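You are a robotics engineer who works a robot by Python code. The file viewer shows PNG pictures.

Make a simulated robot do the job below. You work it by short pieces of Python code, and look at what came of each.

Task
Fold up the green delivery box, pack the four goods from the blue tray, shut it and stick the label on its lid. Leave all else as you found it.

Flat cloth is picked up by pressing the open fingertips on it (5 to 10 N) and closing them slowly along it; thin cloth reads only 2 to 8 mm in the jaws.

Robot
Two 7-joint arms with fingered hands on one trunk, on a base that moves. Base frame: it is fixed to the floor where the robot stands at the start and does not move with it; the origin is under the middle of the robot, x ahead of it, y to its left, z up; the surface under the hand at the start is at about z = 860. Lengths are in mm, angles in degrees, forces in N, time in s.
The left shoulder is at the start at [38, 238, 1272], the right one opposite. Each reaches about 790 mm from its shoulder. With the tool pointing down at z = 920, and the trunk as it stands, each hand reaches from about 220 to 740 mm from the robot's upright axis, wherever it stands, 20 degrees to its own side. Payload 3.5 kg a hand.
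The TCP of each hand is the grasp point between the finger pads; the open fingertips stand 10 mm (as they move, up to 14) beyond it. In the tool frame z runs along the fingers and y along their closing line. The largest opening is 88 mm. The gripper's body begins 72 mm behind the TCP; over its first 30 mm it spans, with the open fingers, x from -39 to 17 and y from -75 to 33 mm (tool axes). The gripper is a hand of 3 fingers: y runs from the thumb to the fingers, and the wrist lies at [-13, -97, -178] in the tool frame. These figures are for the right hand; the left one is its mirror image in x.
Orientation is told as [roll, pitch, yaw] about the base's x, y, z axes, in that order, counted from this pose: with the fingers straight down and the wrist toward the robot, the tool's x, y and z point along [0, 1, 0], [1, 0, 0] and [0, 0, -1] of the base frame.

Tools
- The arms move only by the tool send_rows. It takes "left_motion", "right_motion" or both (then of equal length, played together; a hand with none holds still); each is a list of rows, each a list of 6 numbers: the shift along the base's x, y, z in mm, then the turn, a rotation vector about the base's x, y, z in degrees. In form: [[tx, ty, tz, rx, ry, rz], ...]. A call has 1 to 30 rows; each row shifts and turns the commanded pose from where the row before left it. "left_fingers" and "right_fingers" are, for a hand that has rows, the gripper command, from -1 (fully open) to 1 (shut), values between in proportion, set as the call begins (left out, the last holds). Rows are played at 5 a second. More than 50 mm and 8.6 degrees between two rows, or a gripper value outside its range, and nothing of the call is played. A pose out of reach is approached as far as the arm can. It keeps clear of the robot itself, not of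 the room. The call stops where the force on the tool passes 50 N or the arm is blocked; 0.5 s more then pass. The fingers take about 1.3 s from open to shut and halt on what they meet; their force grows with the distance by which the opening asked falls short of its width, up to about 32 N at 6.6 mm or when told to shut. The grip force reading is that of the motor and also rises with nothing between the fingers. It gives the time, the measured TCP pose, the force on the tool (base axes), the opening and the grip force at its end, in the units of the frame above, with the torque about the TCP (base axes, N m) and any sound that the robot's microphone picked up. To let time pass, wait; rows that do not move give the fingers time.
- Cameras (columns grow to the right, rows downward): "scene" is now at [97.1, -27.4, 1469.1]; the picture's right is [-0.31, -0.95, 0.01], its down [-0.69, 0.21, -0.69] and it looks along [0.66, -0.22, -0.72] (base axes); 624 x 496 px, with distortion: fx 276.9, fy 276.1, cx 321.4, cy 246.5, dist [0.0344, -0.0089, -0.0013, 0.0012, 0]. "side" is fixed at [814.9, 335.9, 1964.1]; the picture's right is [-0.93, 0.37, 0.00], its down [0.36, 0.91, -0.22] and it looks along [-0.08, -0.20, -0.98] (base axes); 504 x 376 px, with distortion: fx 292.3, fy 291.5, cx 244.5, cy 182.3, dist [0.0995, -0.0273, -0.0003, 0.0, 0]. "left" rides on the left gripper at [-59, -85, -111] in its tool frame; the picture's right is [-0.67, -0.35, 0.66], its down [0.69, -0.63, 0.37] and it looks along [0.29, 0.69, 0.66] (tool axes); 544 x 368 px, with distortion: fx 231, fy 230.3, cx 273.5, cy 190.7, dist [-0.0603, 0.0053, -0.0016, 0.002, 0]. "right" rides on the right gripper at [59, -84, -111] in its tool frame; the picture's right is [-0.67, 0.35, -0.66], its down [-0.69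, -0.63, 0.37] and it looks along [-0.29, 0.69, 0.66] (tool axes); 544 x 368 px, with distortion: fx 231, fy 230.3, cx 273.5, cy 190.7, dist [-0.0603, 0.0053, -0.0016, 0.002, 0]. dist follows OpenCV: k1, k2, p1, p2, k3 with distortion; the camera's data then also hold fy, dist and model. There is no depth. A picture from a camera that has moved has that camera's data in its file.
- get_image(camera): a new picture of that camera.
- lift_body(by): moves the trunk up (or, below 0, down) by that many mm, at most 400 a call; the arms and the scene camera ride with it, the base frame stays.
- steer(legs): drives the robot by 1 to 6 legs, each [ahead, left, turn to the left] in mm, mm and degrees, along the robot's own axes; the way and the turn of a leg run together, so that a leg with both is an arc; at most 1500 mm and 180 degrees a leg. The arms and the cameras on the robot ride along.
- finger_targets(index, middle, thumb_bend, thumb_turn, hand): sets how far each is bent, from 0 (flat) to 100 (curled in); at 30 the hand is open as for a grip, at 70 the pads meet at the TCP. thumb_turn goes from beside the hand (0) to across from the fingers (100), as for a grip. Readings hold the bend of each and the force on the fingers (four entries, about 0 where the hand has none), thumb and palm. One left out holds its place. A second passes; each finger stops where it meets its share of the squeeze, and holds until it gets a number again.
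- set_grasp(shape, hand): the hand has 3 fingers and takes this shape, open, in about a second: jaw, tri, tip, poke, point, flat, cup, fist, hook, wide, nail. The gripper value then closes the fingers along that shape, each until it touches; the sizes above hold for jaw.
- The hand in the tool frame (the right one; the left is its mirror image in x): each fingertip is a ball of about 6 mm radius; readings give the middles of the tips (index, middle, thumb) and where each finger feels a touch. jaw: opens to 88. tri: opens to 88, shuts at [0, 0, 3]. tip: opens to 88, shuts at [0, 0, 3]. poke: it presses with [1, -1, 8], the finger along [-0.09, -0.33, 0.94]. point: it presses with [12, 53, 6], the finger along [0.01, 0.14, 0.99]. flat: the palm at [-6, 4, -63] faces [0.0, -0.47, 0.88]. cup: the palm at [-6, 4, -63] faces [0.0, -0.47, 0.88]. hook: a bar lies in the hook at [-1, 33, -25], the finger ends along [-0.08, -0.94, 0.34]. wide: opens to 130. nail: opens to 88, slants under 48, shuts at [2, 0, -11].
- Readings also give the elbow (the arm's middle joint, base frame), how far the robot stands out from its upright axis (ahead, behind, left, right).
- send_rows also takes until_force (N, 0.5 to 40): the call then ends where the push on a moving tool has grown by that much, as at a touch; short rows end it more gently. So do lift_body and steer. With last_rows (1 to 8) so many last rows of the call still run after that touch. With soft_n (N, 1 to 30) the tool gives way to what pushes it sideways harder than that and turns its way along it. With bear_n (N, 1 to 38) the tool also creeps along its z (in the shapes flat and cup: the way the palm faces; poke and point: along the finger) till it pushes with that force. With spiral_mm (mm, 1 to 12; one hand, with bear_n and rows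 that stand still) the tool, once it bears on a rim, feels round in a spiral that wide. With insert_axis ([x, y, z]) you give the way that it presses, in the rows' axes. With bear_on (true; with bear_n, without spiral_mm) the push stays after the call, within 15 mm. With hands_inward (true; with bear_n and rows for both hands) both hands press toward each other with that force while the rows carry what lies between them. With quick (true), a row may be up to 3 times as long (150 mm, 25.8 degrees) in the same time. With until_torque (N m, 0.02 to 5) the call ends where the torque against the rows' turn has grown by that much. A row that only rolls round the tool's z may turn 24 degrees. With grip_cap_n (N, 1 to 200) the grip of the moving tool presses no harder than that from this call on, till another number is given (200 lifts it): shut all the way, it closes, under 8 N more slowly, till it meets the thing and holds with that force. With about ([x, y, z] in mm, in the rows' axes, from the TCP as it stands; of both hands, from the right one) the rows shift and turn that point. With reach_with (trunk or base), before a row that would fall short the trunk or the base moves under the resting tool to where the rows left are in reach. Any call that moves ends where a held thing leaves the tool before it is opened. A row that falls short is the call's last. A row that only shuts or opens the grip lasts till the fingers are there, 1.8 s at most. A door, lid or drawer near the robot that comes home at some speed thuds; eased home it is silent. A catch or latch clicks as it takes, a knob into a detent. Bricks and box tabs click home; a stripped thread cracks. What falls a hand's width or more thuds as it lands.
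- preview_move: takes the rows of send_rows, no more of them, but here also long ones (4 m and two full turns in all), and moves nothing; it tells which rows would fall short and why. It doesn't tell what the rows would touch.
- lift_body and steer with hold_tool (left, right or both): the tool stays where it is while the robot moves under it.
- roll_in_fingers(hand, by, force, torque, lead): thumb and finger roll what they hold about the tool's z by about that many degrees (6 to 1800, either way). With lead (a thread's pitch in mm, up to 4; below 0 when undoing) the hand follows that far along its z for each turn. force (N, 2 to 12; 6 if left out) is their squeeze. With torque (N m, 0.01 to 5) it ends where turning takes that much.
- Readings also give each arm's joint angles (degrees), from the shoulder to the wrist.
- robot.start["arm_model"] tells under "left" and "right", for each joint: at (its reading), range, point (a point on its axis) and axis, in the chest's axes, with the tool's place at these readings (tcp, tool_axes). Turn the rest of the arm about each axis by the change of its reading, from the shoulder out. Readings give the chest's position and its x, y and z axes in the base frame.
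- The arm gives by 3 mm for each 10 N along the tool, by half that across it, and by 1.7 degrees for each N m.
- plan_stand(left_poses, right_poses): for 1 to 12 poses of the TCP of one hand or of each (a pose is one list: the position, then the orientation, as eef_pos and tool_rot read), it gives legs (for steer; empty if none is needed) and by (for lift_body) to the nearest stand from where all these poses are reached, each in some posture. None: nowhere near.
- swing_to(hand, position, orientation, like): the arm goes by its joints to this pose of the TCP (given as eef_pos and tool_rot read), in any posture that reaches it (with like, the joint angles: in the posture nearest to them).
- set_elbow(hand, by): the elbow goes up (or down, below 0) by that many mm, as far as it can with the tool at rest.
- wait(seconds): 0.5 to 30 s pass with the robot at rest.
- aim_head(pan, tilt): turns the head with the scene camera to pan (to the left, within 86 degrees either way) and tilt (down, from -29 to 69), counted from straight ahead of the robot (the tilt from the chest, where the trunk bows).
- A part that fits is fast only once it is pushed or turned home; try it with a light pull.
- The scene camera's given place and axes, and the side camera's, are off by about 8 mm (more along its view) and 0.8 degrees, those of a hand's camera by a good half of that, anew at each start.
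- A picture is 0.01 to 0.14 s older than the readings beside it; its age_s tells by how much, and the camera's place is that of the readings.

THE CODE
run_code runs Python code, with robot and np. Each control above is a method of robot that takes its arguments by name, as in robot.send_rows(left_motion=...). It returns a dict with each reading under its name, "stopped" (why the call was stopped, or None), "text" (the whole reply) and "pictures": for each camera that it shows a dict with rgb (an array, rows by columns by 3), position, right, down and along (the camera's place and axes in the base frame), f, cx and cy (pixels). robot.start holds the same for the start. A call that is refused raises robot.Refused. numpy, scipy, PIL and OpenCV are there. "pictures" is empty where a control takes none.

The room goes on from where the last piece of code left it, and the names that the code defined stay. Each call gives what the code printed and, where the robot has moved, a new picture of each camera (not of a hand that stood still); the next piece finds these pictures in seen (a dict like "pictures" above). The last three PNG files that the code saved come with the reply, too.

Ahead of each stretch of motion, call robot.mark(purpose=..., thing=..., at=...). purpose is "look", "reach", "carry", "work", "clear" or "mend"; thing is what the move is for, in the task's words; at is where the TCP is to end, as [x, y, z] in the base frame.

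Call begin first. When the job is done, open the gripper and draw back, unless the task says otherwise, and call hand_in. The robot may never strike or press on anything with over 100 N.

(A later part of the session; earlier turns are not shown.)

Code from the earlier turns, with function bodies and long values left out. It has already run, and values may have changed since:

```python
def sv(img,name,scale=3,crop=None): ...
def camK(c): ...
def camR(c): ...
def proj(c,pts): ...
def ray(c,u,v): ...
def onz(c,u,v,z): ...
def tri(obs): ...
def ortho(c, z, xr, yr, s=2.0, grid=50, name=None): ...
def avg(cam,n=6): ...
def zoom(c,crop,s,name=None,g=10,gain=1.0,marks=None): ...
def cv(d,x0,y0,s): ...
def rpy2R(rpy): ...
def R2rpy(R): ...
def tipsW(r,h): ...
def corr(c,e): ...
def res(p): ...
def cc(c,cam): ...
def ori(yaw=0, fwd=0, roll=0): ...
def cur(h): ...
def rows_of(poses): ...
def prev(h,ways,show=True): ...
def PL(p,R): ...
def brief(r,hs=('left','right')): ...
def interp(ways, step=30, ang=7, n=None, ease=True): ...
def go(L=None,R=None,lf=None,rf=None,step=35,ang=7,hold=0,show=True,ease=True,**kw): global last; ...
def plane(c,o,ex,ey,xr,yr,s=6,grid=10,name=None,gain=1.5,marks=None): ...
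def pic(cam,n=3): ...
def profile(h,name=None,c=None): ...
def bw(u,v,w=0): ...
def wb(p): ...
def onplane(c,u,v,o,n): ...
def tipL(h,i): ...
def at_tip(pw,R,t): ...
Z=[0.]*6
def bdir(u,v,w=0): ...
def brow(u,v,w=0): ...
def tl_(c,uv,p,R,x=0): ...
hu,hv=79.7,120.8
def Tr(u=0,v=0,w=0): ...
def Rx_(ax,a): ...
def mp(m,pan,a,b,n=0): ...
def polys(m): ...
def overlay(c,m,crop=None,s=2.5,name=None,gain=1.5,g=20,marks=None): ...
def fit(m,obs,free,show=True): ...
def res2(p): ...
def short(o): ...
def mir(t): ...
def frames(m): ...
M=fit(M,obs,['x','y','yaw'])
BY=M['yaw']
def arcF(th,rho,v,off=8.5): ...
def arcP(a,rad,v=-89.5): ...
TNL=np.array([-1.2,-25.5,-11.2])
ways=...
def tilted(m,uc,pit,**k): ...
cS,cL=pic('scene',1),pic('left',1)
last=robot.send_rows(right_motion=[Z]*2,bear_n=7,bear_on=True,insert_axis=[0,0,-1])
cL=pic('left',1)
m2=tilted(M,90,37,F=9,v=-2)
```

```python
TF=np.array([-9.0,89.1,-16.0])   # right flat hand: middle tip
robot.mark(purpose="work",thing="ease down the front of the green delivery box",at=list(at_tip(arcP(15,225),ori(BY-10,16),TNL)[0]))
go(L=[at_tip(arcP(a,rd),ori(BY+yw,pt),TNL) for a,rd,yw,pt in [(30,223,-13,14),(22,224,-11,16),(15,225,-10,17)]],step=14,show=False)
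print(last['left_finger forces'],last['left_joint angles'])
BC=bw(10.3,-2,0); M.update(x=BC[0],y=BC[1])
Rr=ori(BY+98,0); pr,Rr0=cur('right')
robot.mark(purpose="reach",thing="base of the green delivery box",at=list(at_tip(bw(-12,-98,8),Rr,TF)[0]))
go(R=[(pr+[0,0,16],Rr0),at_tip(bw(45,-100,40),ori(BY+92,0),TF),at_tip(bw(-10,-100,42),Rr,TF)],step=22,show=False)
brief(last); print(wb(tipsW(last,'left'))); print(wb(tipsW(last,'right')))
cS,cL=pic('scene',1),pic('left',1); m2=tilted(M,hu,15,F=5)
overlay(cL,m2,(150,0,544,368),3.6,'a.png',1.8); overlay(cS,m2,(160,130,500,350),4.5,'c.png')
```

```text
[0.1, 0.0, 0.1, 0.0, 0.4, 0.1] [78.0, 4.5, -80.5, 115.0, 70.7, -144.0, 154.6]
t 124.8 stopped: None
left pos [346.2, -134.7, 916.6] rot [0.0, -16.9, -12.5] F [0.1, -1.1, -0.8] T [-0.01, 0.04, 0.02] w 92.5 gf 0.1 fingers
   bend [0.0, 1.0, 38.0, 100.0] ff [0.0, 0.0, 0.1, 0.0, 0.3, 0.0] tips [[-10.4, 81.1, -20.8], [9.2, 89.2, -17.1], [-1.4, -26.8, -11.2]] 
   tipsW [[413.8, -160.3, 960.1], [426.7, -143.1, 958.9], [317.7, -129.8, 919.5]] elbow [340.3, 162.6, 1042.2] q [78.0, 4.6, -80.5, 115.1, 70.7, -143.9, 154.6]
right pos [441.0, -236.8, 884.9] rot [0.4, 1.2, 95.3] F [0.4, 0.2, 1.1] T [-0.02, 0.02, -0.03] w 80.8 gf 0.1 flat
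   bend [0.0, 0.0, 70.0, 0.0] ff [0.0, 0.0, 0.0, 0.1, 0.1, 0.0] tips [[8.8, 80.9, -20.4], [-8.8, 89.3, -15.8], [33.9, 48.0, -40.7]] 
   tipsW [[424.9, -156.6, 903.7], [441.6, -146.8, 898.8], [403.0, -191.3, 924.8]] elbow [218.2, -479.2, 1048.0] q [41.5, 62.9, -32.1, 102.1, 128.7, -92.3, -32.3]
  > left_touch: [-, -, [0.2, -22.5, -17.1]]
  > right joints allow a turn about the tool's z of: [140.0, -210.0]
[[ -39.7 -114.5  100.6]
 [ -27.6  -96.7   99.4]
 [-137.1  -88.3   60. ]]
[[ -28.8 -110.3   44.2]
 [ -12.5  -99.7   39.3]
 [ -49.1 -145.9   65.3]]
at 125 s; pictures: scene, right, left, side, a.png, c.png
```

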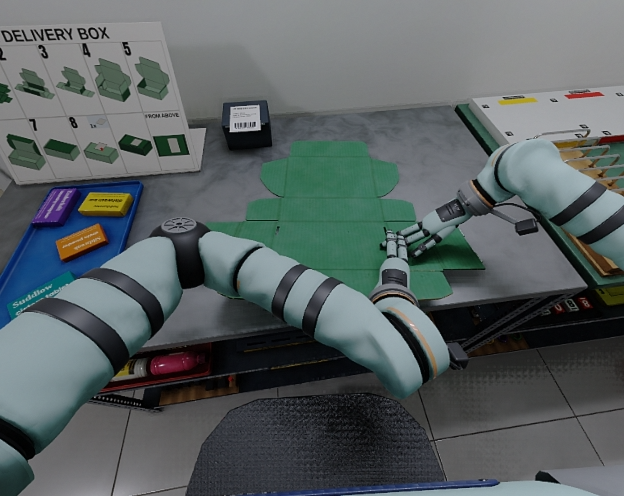

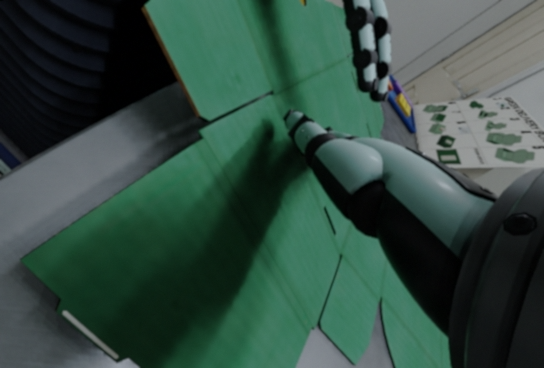

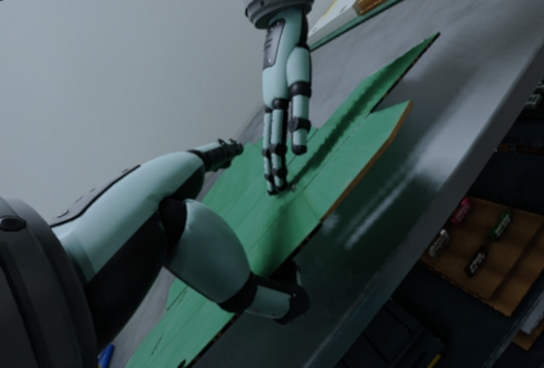

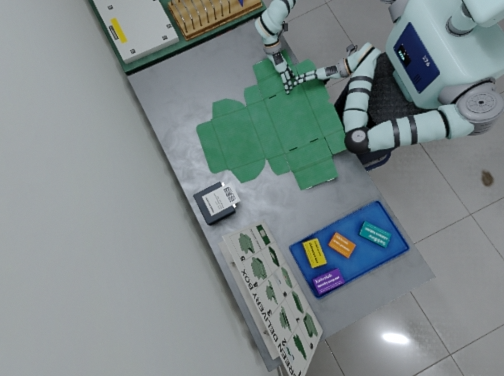

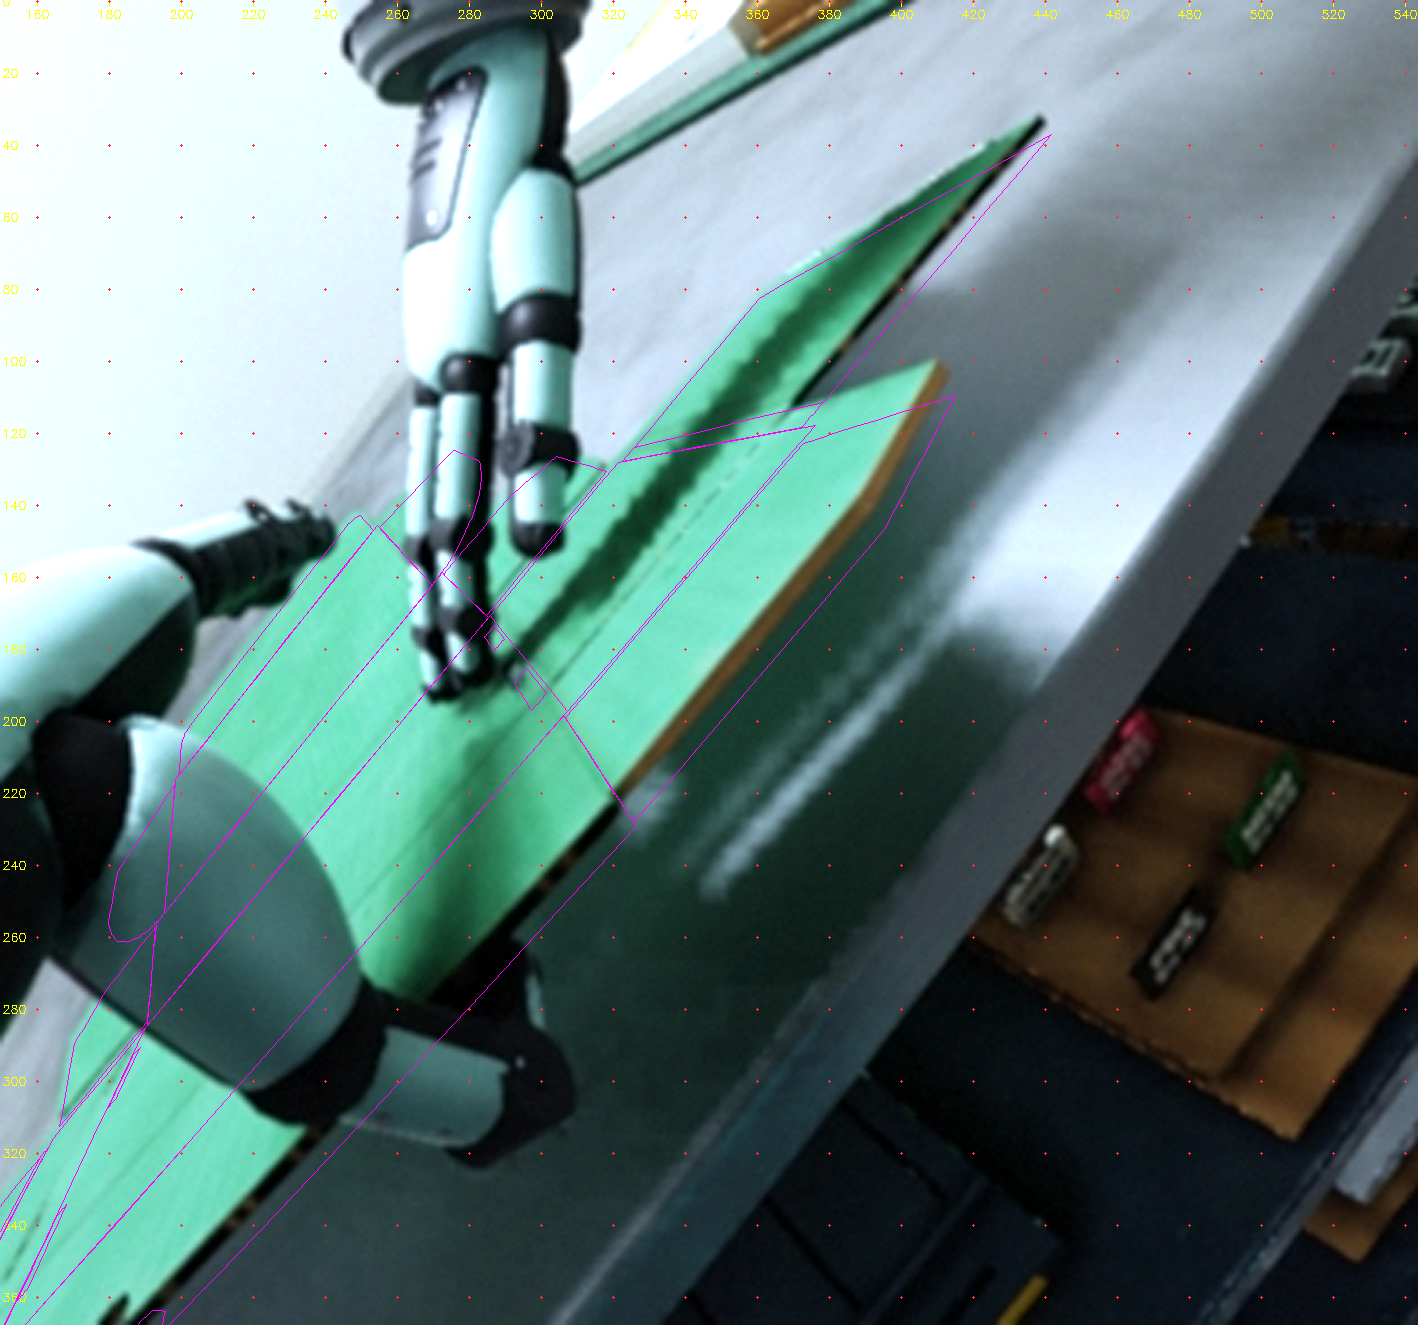

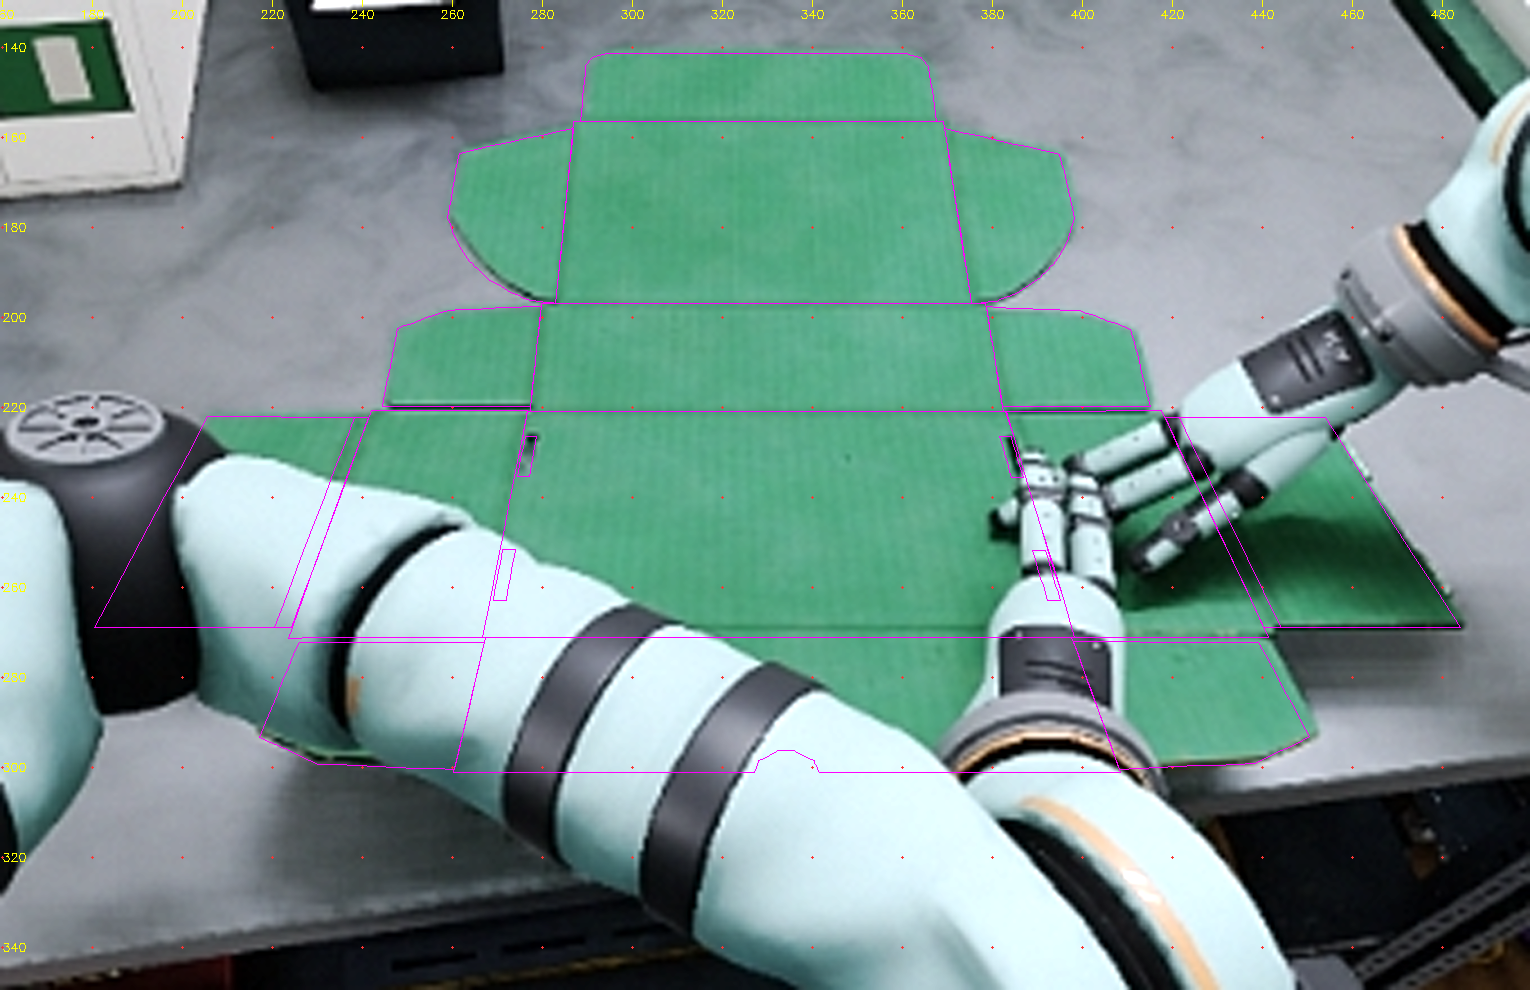

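```python
def both(WL,WR,hold=0,**kw):
    global last
    a={}
    if WL is not None: a['left_motion']=rows_of([cur('left')]+WL)+[Z]*hold
    if WR is not None: a['right_motion']=rows_of([cur('right')]+WR)+[Z]*hold
    last=robot.send_rows(**a,**kw); return last
pl,Rl=cur('left'); pr,Rr=cur('right')
robot.mark(purpose="work",thing="press the base of the green delivery box flat",at=list(pr+[0,0,-36]))
WL=[(pl,Rl)];WR=[(pr+[0,0,-4.5],Rr)]
for a in np.linspace(16,0,9)[1:]:
    t,t0=np.radians(a),np.radians(16)
    WL.append((pl+bdir(-159.4*(np.cos(t)-np.cos(t0)),0,159.4*(np.sin(t)-np.sin(t0))),Rl))
    WR.append((pr+bdir(0,0,-5.3+92*(np.sin(t)-np.sin(t0))-5*(1-a/16)),Rr))
both(WL,WR)
last=robot.send_rows(right_motion=[Z]*5,bear_n=17,bear_on=True,insert_axis=[0,0,-1])
brief(last); print(wb(tipsW(last,'left'))); print(wb(tipsW(last,'right')))
cS,cL=pic('scene',1),pic('left',1); M.update(F=20,B=12)
overlay(cL,M,(150,0,544,368),3.6,'a.png',1.8); overlay(cS,M,(160,110,500,350),4.5,'c.png')
```

```text
t 128.4 stopped: None
left pos [339.0, -134.1, 873.4] rot [0.1, -17.3, -12.5] F [1.1, 0.1, -5.4] T [-0.03, -0.15, -0.02] w 93.5 gf 3.2 fingers
   bend [0.0, 1.0, 38.0, 100.0] ff [0.0, 0.1, 0.0, 0.0, 5.3, 0.1] tips [[-10.4, 81.1, -20.8], [9.2, 89.2, -17.1], [-0.2, -26.4, -10.9]] 
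   tipsW [[406.3, -159.7, 917.4], [419.2, -142.5, 916.3], [311.2, -128.2, 876.0]] elbow [334.5, 162.3, 1025.9] q [75.5, 3.9, -87.4, 111.9, 61.7, -136.7, 153.6]
right pos [441.8, -234.3, 846.2] rot [0.2, -1.2, 95.9] F [-1.1, 0.1, 14.5] T [1.19, 0.02, 0.16] w 0.0 gf 0.0 flat
   bend [0.0, 0.0, 70.0, 0.0] ff [3.4, 10.0, 0.0, 0.1, 0.1, 0.1] tips [[10.1, 80.4, -19.1], [-9.2, 91.6, -18.7], [33.9, 48.0, -40.7]] 
   tipsW [[423.6, -155.8, 867.0], [441.6, -142.6, 866.8], [403.4, -190.9, 888.0]] elbow [210.8, -472.4, 1023.8] q [37.9, 59.0, -32.0, 97.8, 126.0, -90.1, -38.9]
  > left_mean force: [0.5, 0.54, -4.87]
  > left_touch: [-, -, [-0.5, -25.1, -14.2]]
  > right_mean force: [-1.5, -0.86, 11.24]
  > right_touch: [[10.1, 79.9, -14.7], [-8.9, 91.3, -15.4], -]
  > right joints allow a turn about the tool's z of: [150.0, -200.0]
[[ -47.2 -114.2   57.9]
 [ -35.1  -96.4   56.8]
 [-143.7  -86.9   16.5]]
[[ -30.1 -109.5    7.5]
 [ -12.7  -95.6    7.3]
 [ -48.8 -145.5   28.5]]
at 128 s; pictures: scene, right, left, side, a.png, c.png
```

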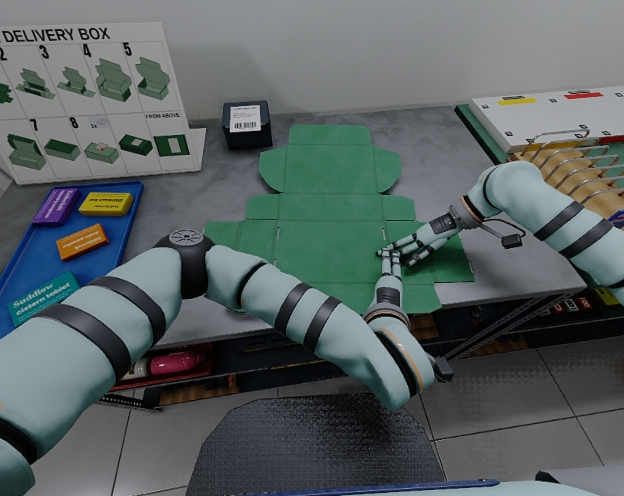

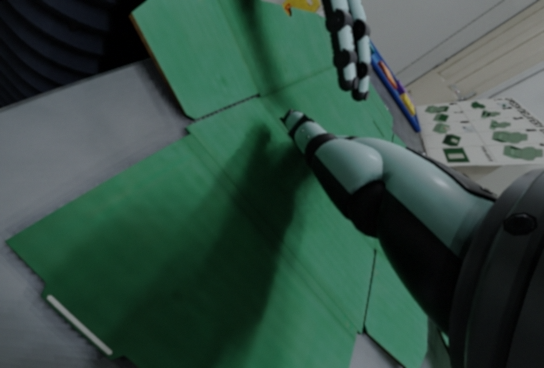

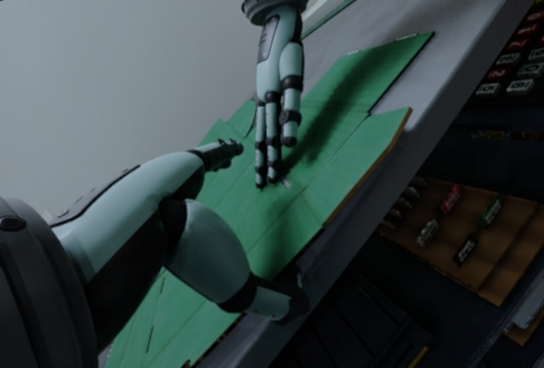

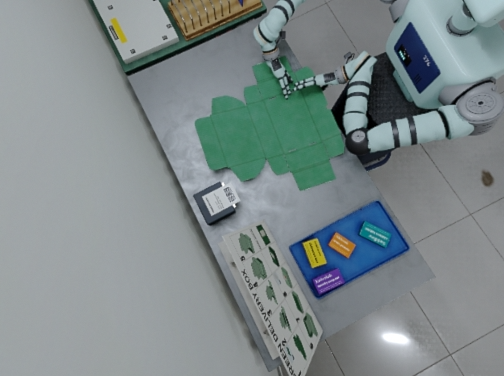

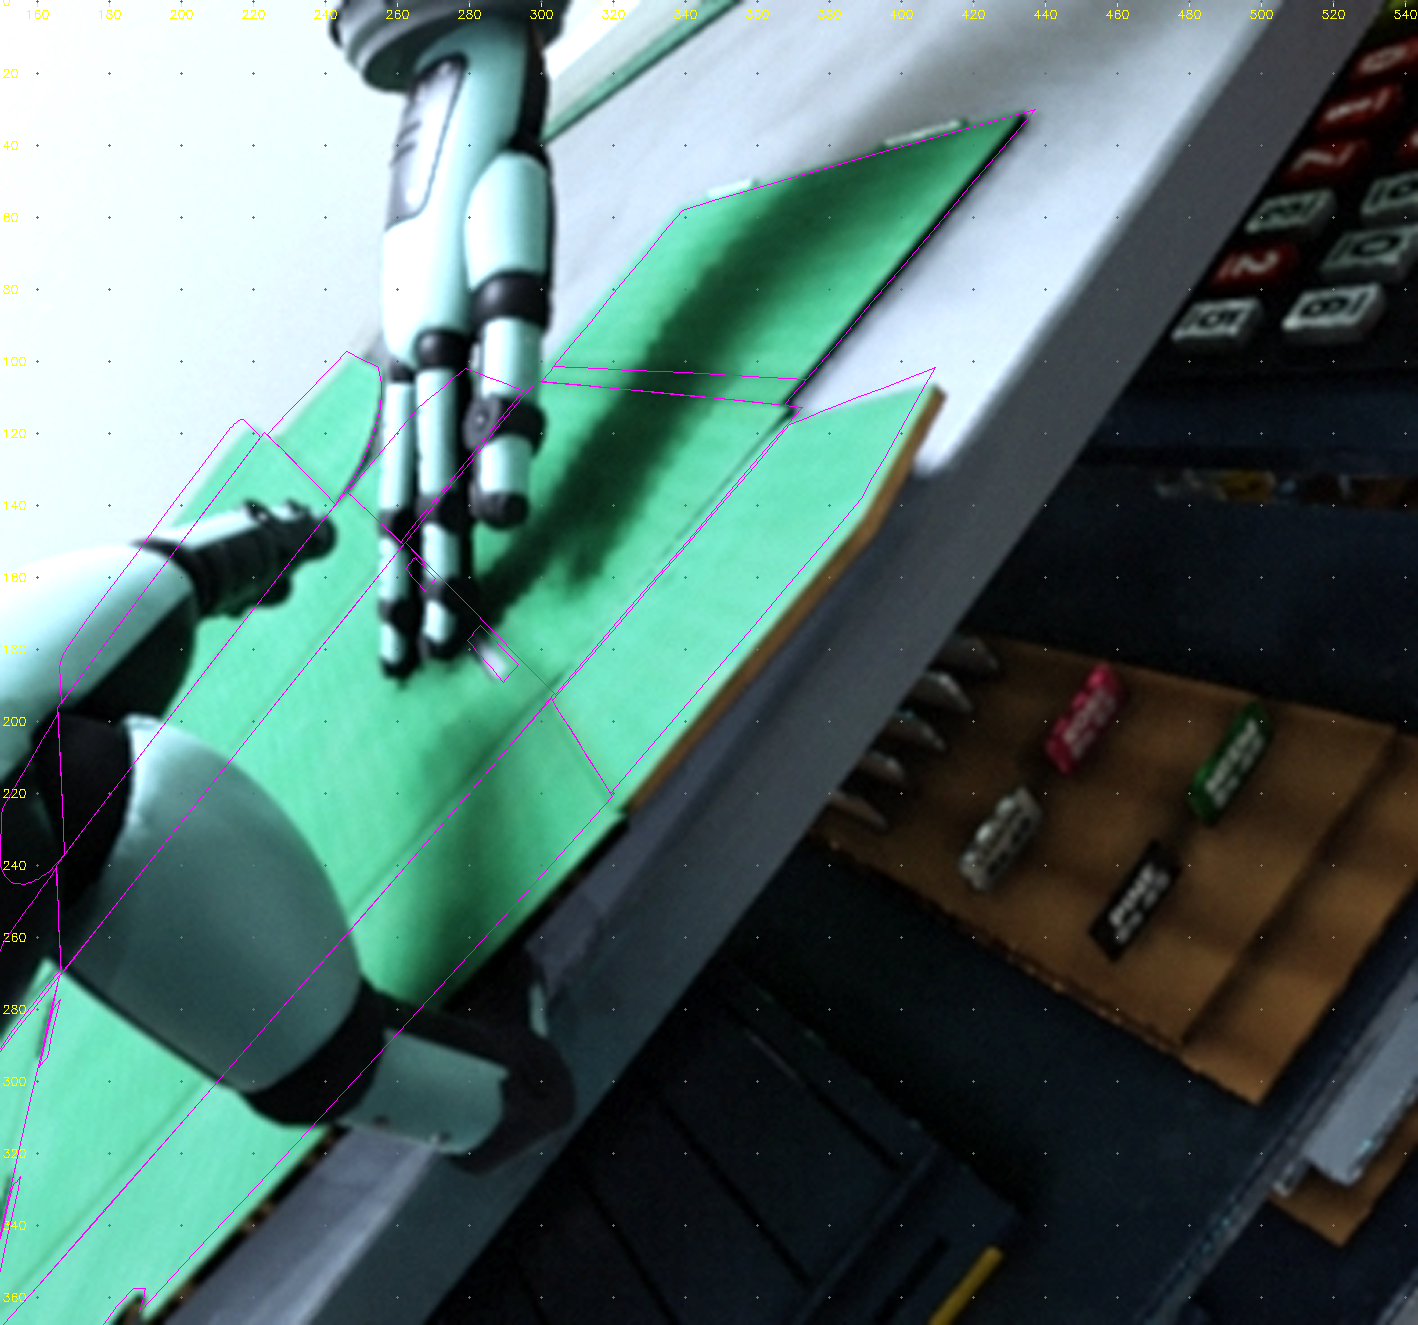

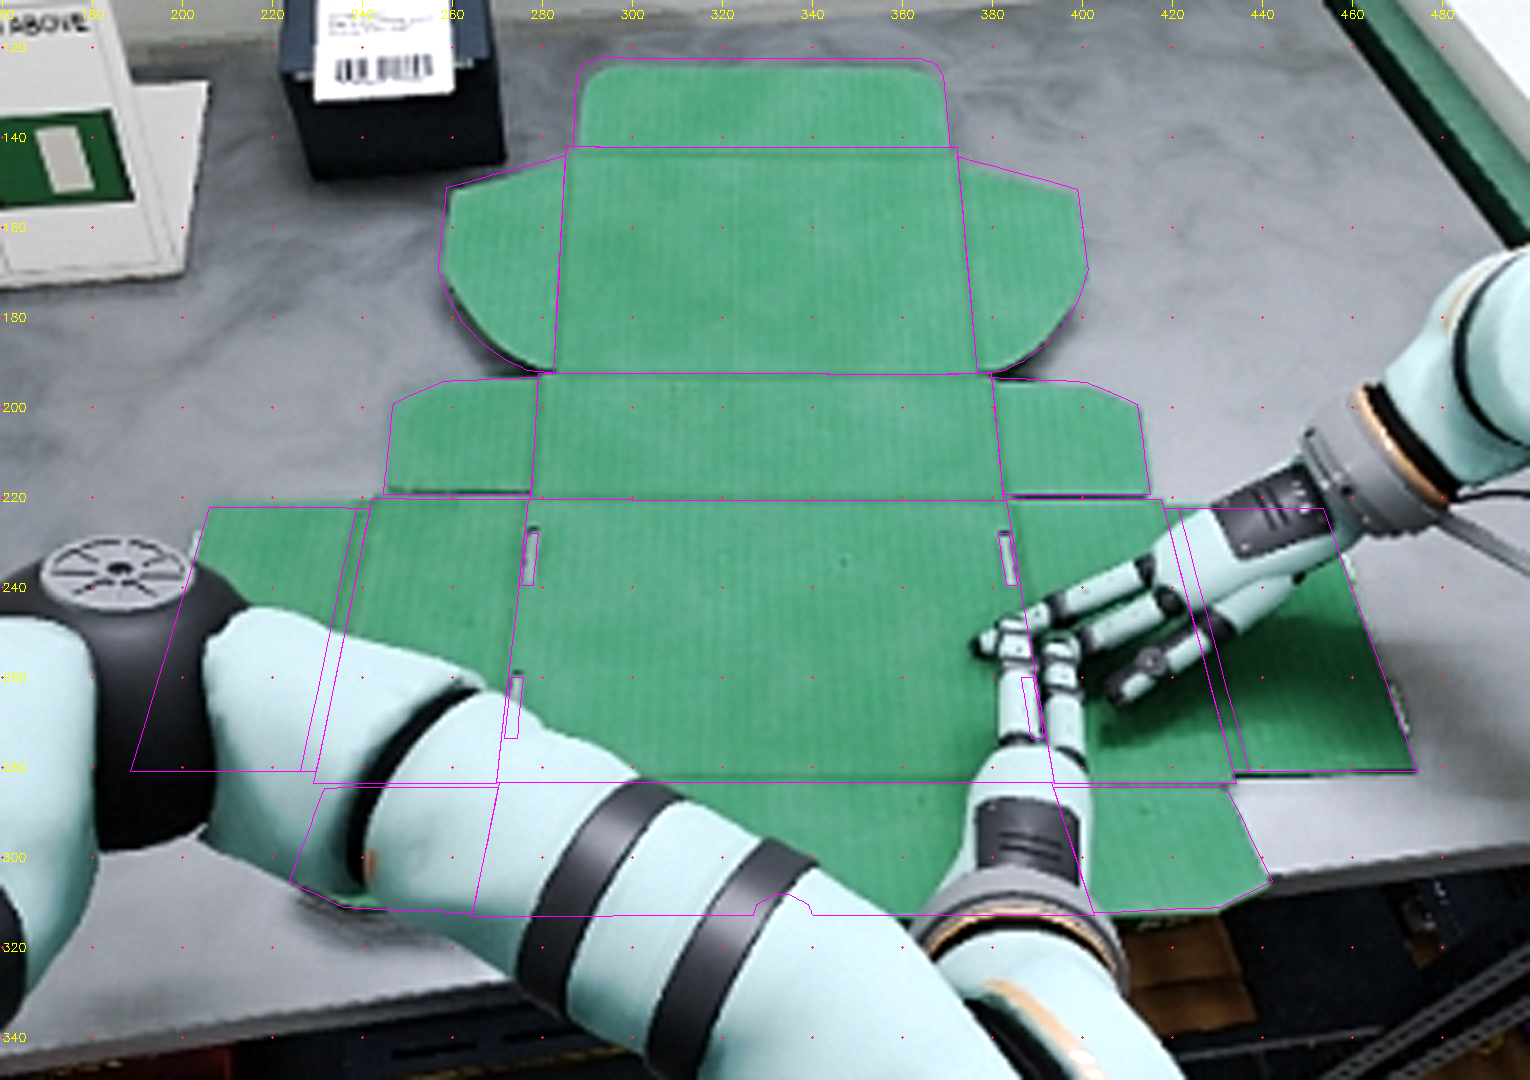

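```python
TNL=np.array([-1.4,-24.5,-11.6]); Rl=ori(BY-10,17)
rho=lambda th: np.interp(th,[20,40,60,90],[64.5,61,57,55])
robot.mark(purpose="work",thing="fold up the front wall of the green delivery box",at=list(at_tip(arcF(113,55,-87),Rl,TNL)[0]))
ways=[at_tip(arcF(th,rho(th),-87),ori(BY-10,np.interp(th,[20,90],[17,10])),TNL) for th in list(range(25,113,6))+[113]]
both(ways,None,hold=1,until_force=8)
brief(last); print(wb(tipsW(last,'left')))
cR,cL=pic('right',1),pic('left',1); M.update(F=110,B=11.5)
overlay(cL,M,(150,0,544,368),3.6,'a.png',1.8); overlay(cR,M,(0,0,420,368),3.4,'b.png',1.8)
```

```text
t 132.6 stopped: None
left pos [411.6, -136.1, 912.8] rot [-0.5, -9.9, -12.5] F [-4.5, -0.7, 1.9] T [0.04, 0.05, 0.02] w 95.9 gf 1.9 fingers
   bend [0.0, 1.0, 38.0, 100.0] ff [0.0, 0.0, 0.0, 0.0, 4.3, 0.1] tips [[-10.4, 81.1, -20.8], [9.2, 89.2, -17.1], [-0.4, -29.2, -11.9]] 
   tipsW [[483.9, -162.6, 947.3], [496.6, -145.4, 944.9], [381.5, -129.7, 919.5]] elbow [354.5, 185.1, 1068.2] q [81.4, 10.4, -75.9, 104.3, 65.1, -118.1, 132.1]
right pos [442.1, -233.6, 845.6] rot [0.0, -2.2, 95.7] F [-1.0, 2.5, 18.7] T [1.58, -0.05, 0.12] w 80.3 gf 0.1 flat
   bend [0.0, 0.0, 70.0, 0.0] ff [0.1, 18.5, 0.1, 0.0, 0.1, 0.1] tips [[10.3, 81.1, -20.1], [-9.2, 89.9, -17.3], [33.9, 48.0, -40.7]] 
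   tipsW [[423.9, -154.8, 868.8], [442.4, -144.0, 866.3], [403.8, -190.8, 888.1]] elbow [212.5, -468.6, 1016.4] q [37.6, 58.6, -31.6, 97.2, 126.3, -89.7, -39.9]
  > left_touch: [-, -, [1.6, -25.5, -4.2]]
  > right_touch: [-, [-8.9, 89.7, -14.5], -]
  > left joints allow a turn about the tool's z of: [200.0, -30.0]
[[  30.4 -113.6   87.8]
 [  42.3  -95.8   85.4]
 [ -73.4  -85.3   60. ]]
at 133 s; pictures: scene, right, left, side, a.png, b.png
```

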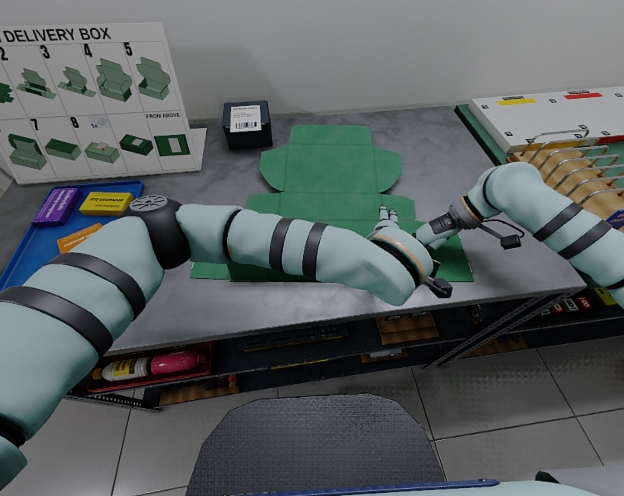

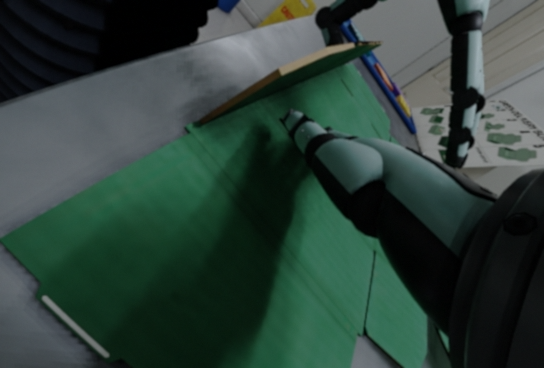

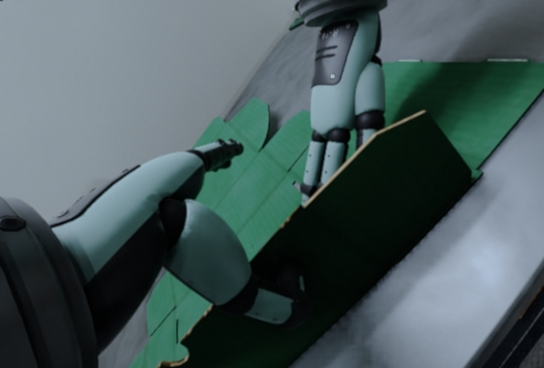

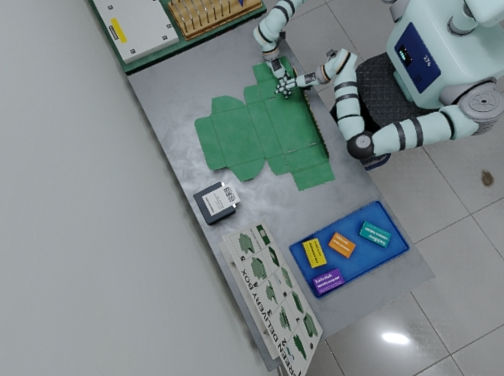

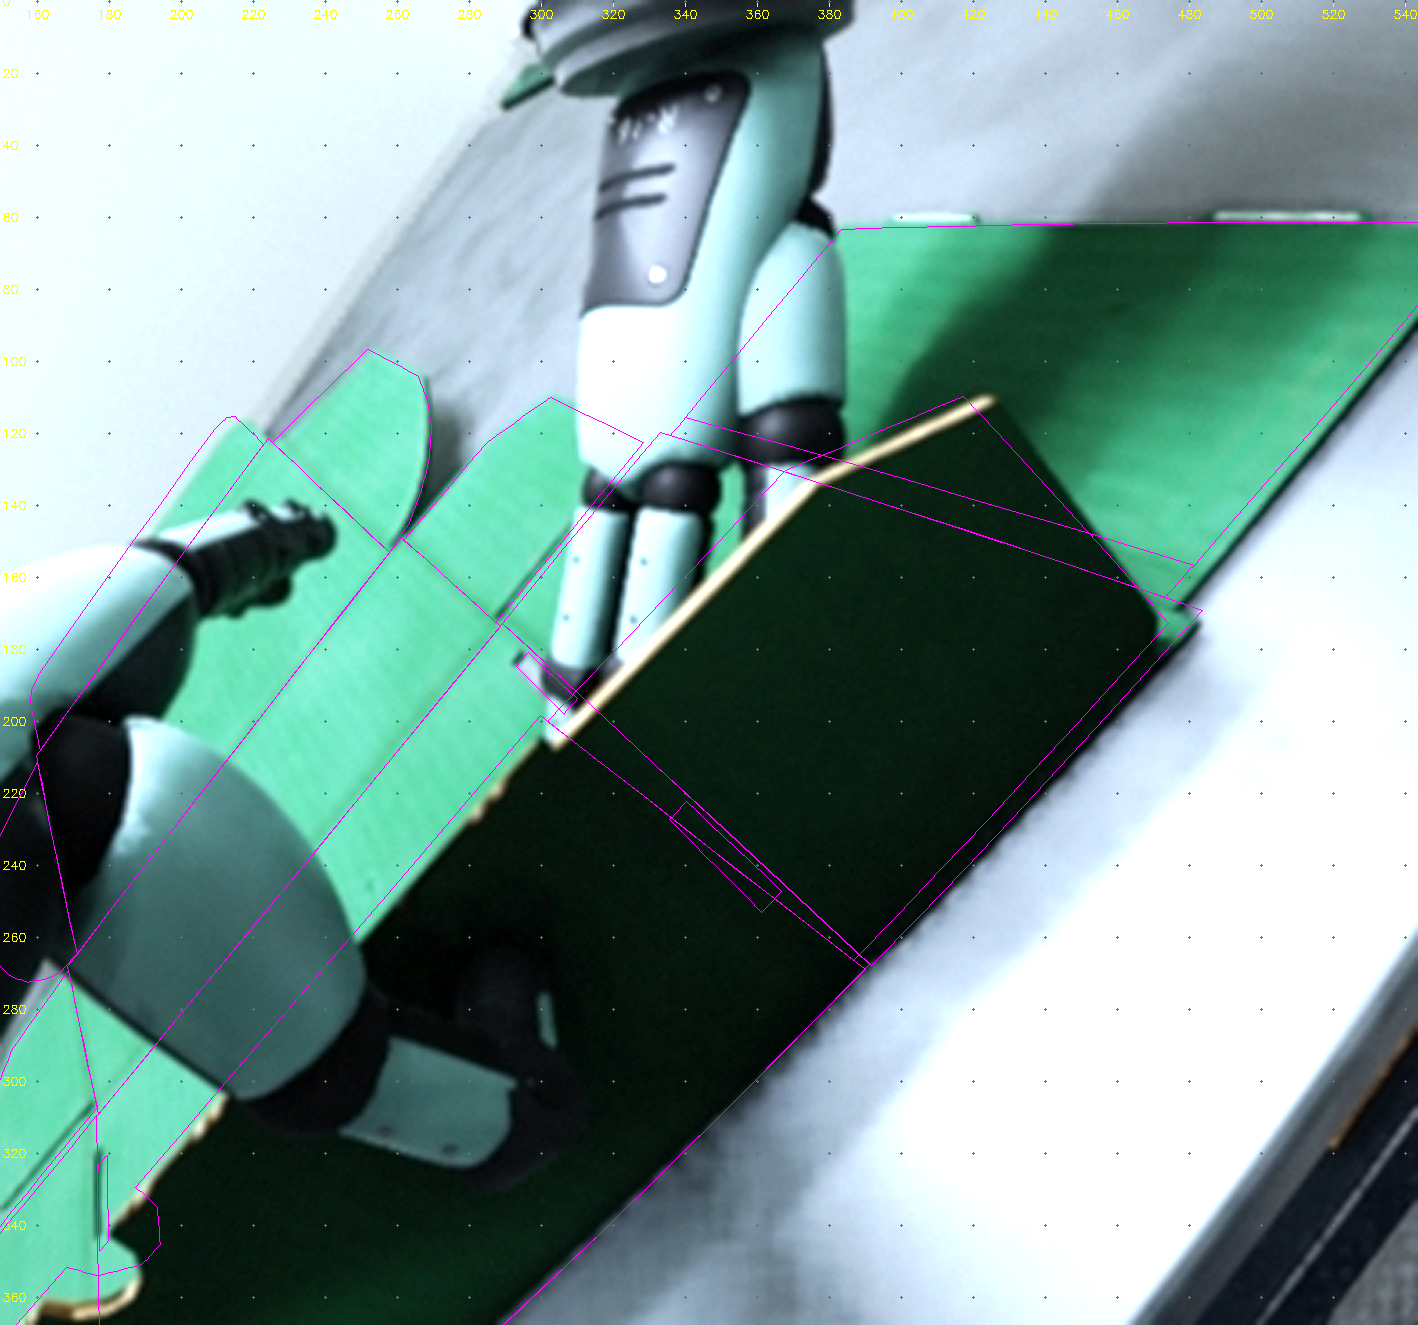

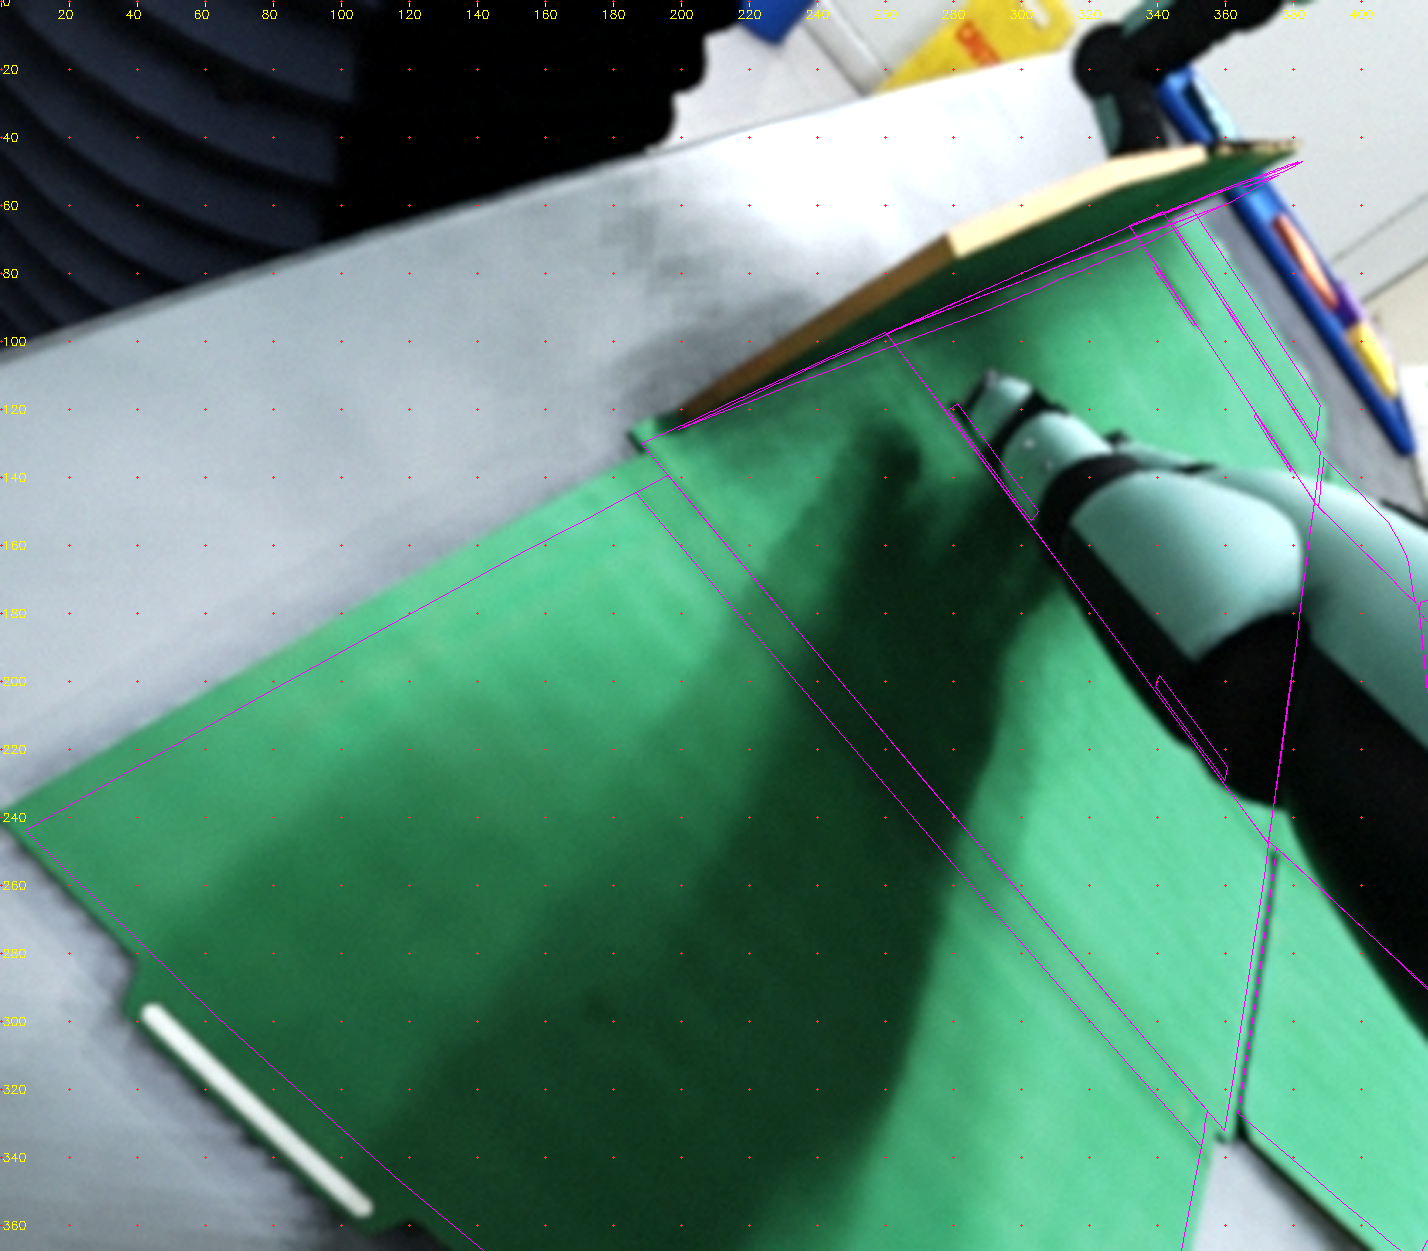

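```python
obs=[(cL,('eFR',-56.5,-74.5),(424,109.5)),(cL,('eFR',-70,-49.5),(376.5,130.5)),(cL,('F',-74.5,-11.6),(180.5,341)),(cR,('eFR',-56.5,-74.5),(281,75.5)),(cR,('eFR',-70,-49.5),(329,54.5)),
(cL,('iR',74,-72.5),(384,63)),(cR,('iR',-74,-72.5),(-1,238.5)),(cR,('oR',80,-78.5),(359,335.5)),(cR,('oR',-80,-78.5),(185,127)),(cL,('oR',-80,-78.5),(483,171))]
m2=fit(M,obs,['x','y','yaw','F'])
pl,Rl=cur('left')
robot.mark(purpose="clear",thing="front wall of the green delivery box",at=list(pl+bdir(-34,0,2)))
go(L=[(pl+bdir(-34,0,2),Rl)],step=9,hold=1,show=False); brief(last,('left',)); print(wb(tipsW(last,'left')))
cR,cL=pic('right',2),pic('left',2); M.update(F=88)
overlay(cL,M,(150,0,544,368),3.6,'a.png',1.8); overlay(cR,M,(150,0,420,200),5,'b.png',1.8)
```

```text
{'x': 457.2, 'y': -48.1, 'yaw': -2.7, 'F': 105.3} res [ 3.2 -0.4  0.   0.3  4.7 -1.6  1.3 -0.5  1.7 -0.4  0.9 -0.3  1.2  0.2 -1.1 -4.5  0.4  0.1  4.3 -1.1]
t 134.6 stopped: None
left pos [381.3, -134.3, 912.3] rot [-0.4, -10.0, -12.5] F [-1.8, 0.0, -1.1] T [-0.01, -0.05, 0.02] w 93.7 gf 0.9 fingers
   bend [0.0, 1.0, 38.0, 100.0] ff [0.1, 0.1, 0.1, 0.1, 1.9, 0.1] tips [[-10.4, 81.1, -20.8], [9.2, 89.2, -17.1], [-0.8, -27.2, -10.7]] 
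   tipsW [[453.5, -160.8, 946.9], [466.2, -143.6, 944.6], [353.2, -128.8, 918.1]] elbow [353.5, 180.1, 1064.4] q [81.1, 8.7, -77.4, 108.9, 69.1, -126.1, 140.4]
  > left_touch: [-, -, [-0.4, -22.7, -12.2]]
  > right_touch: [-, [-9.7, 89.4, -14.0], -]
  > left joints allow a turn about the tool's z of: [220.0, -20.0]
[[  -0.  -113.2   87.4]
 [  11.9  -95.4   85.1]
 [-101.7  -85.7   58.6]]
at 135 s; pictures: scene, left, side, a.png, b.png
```

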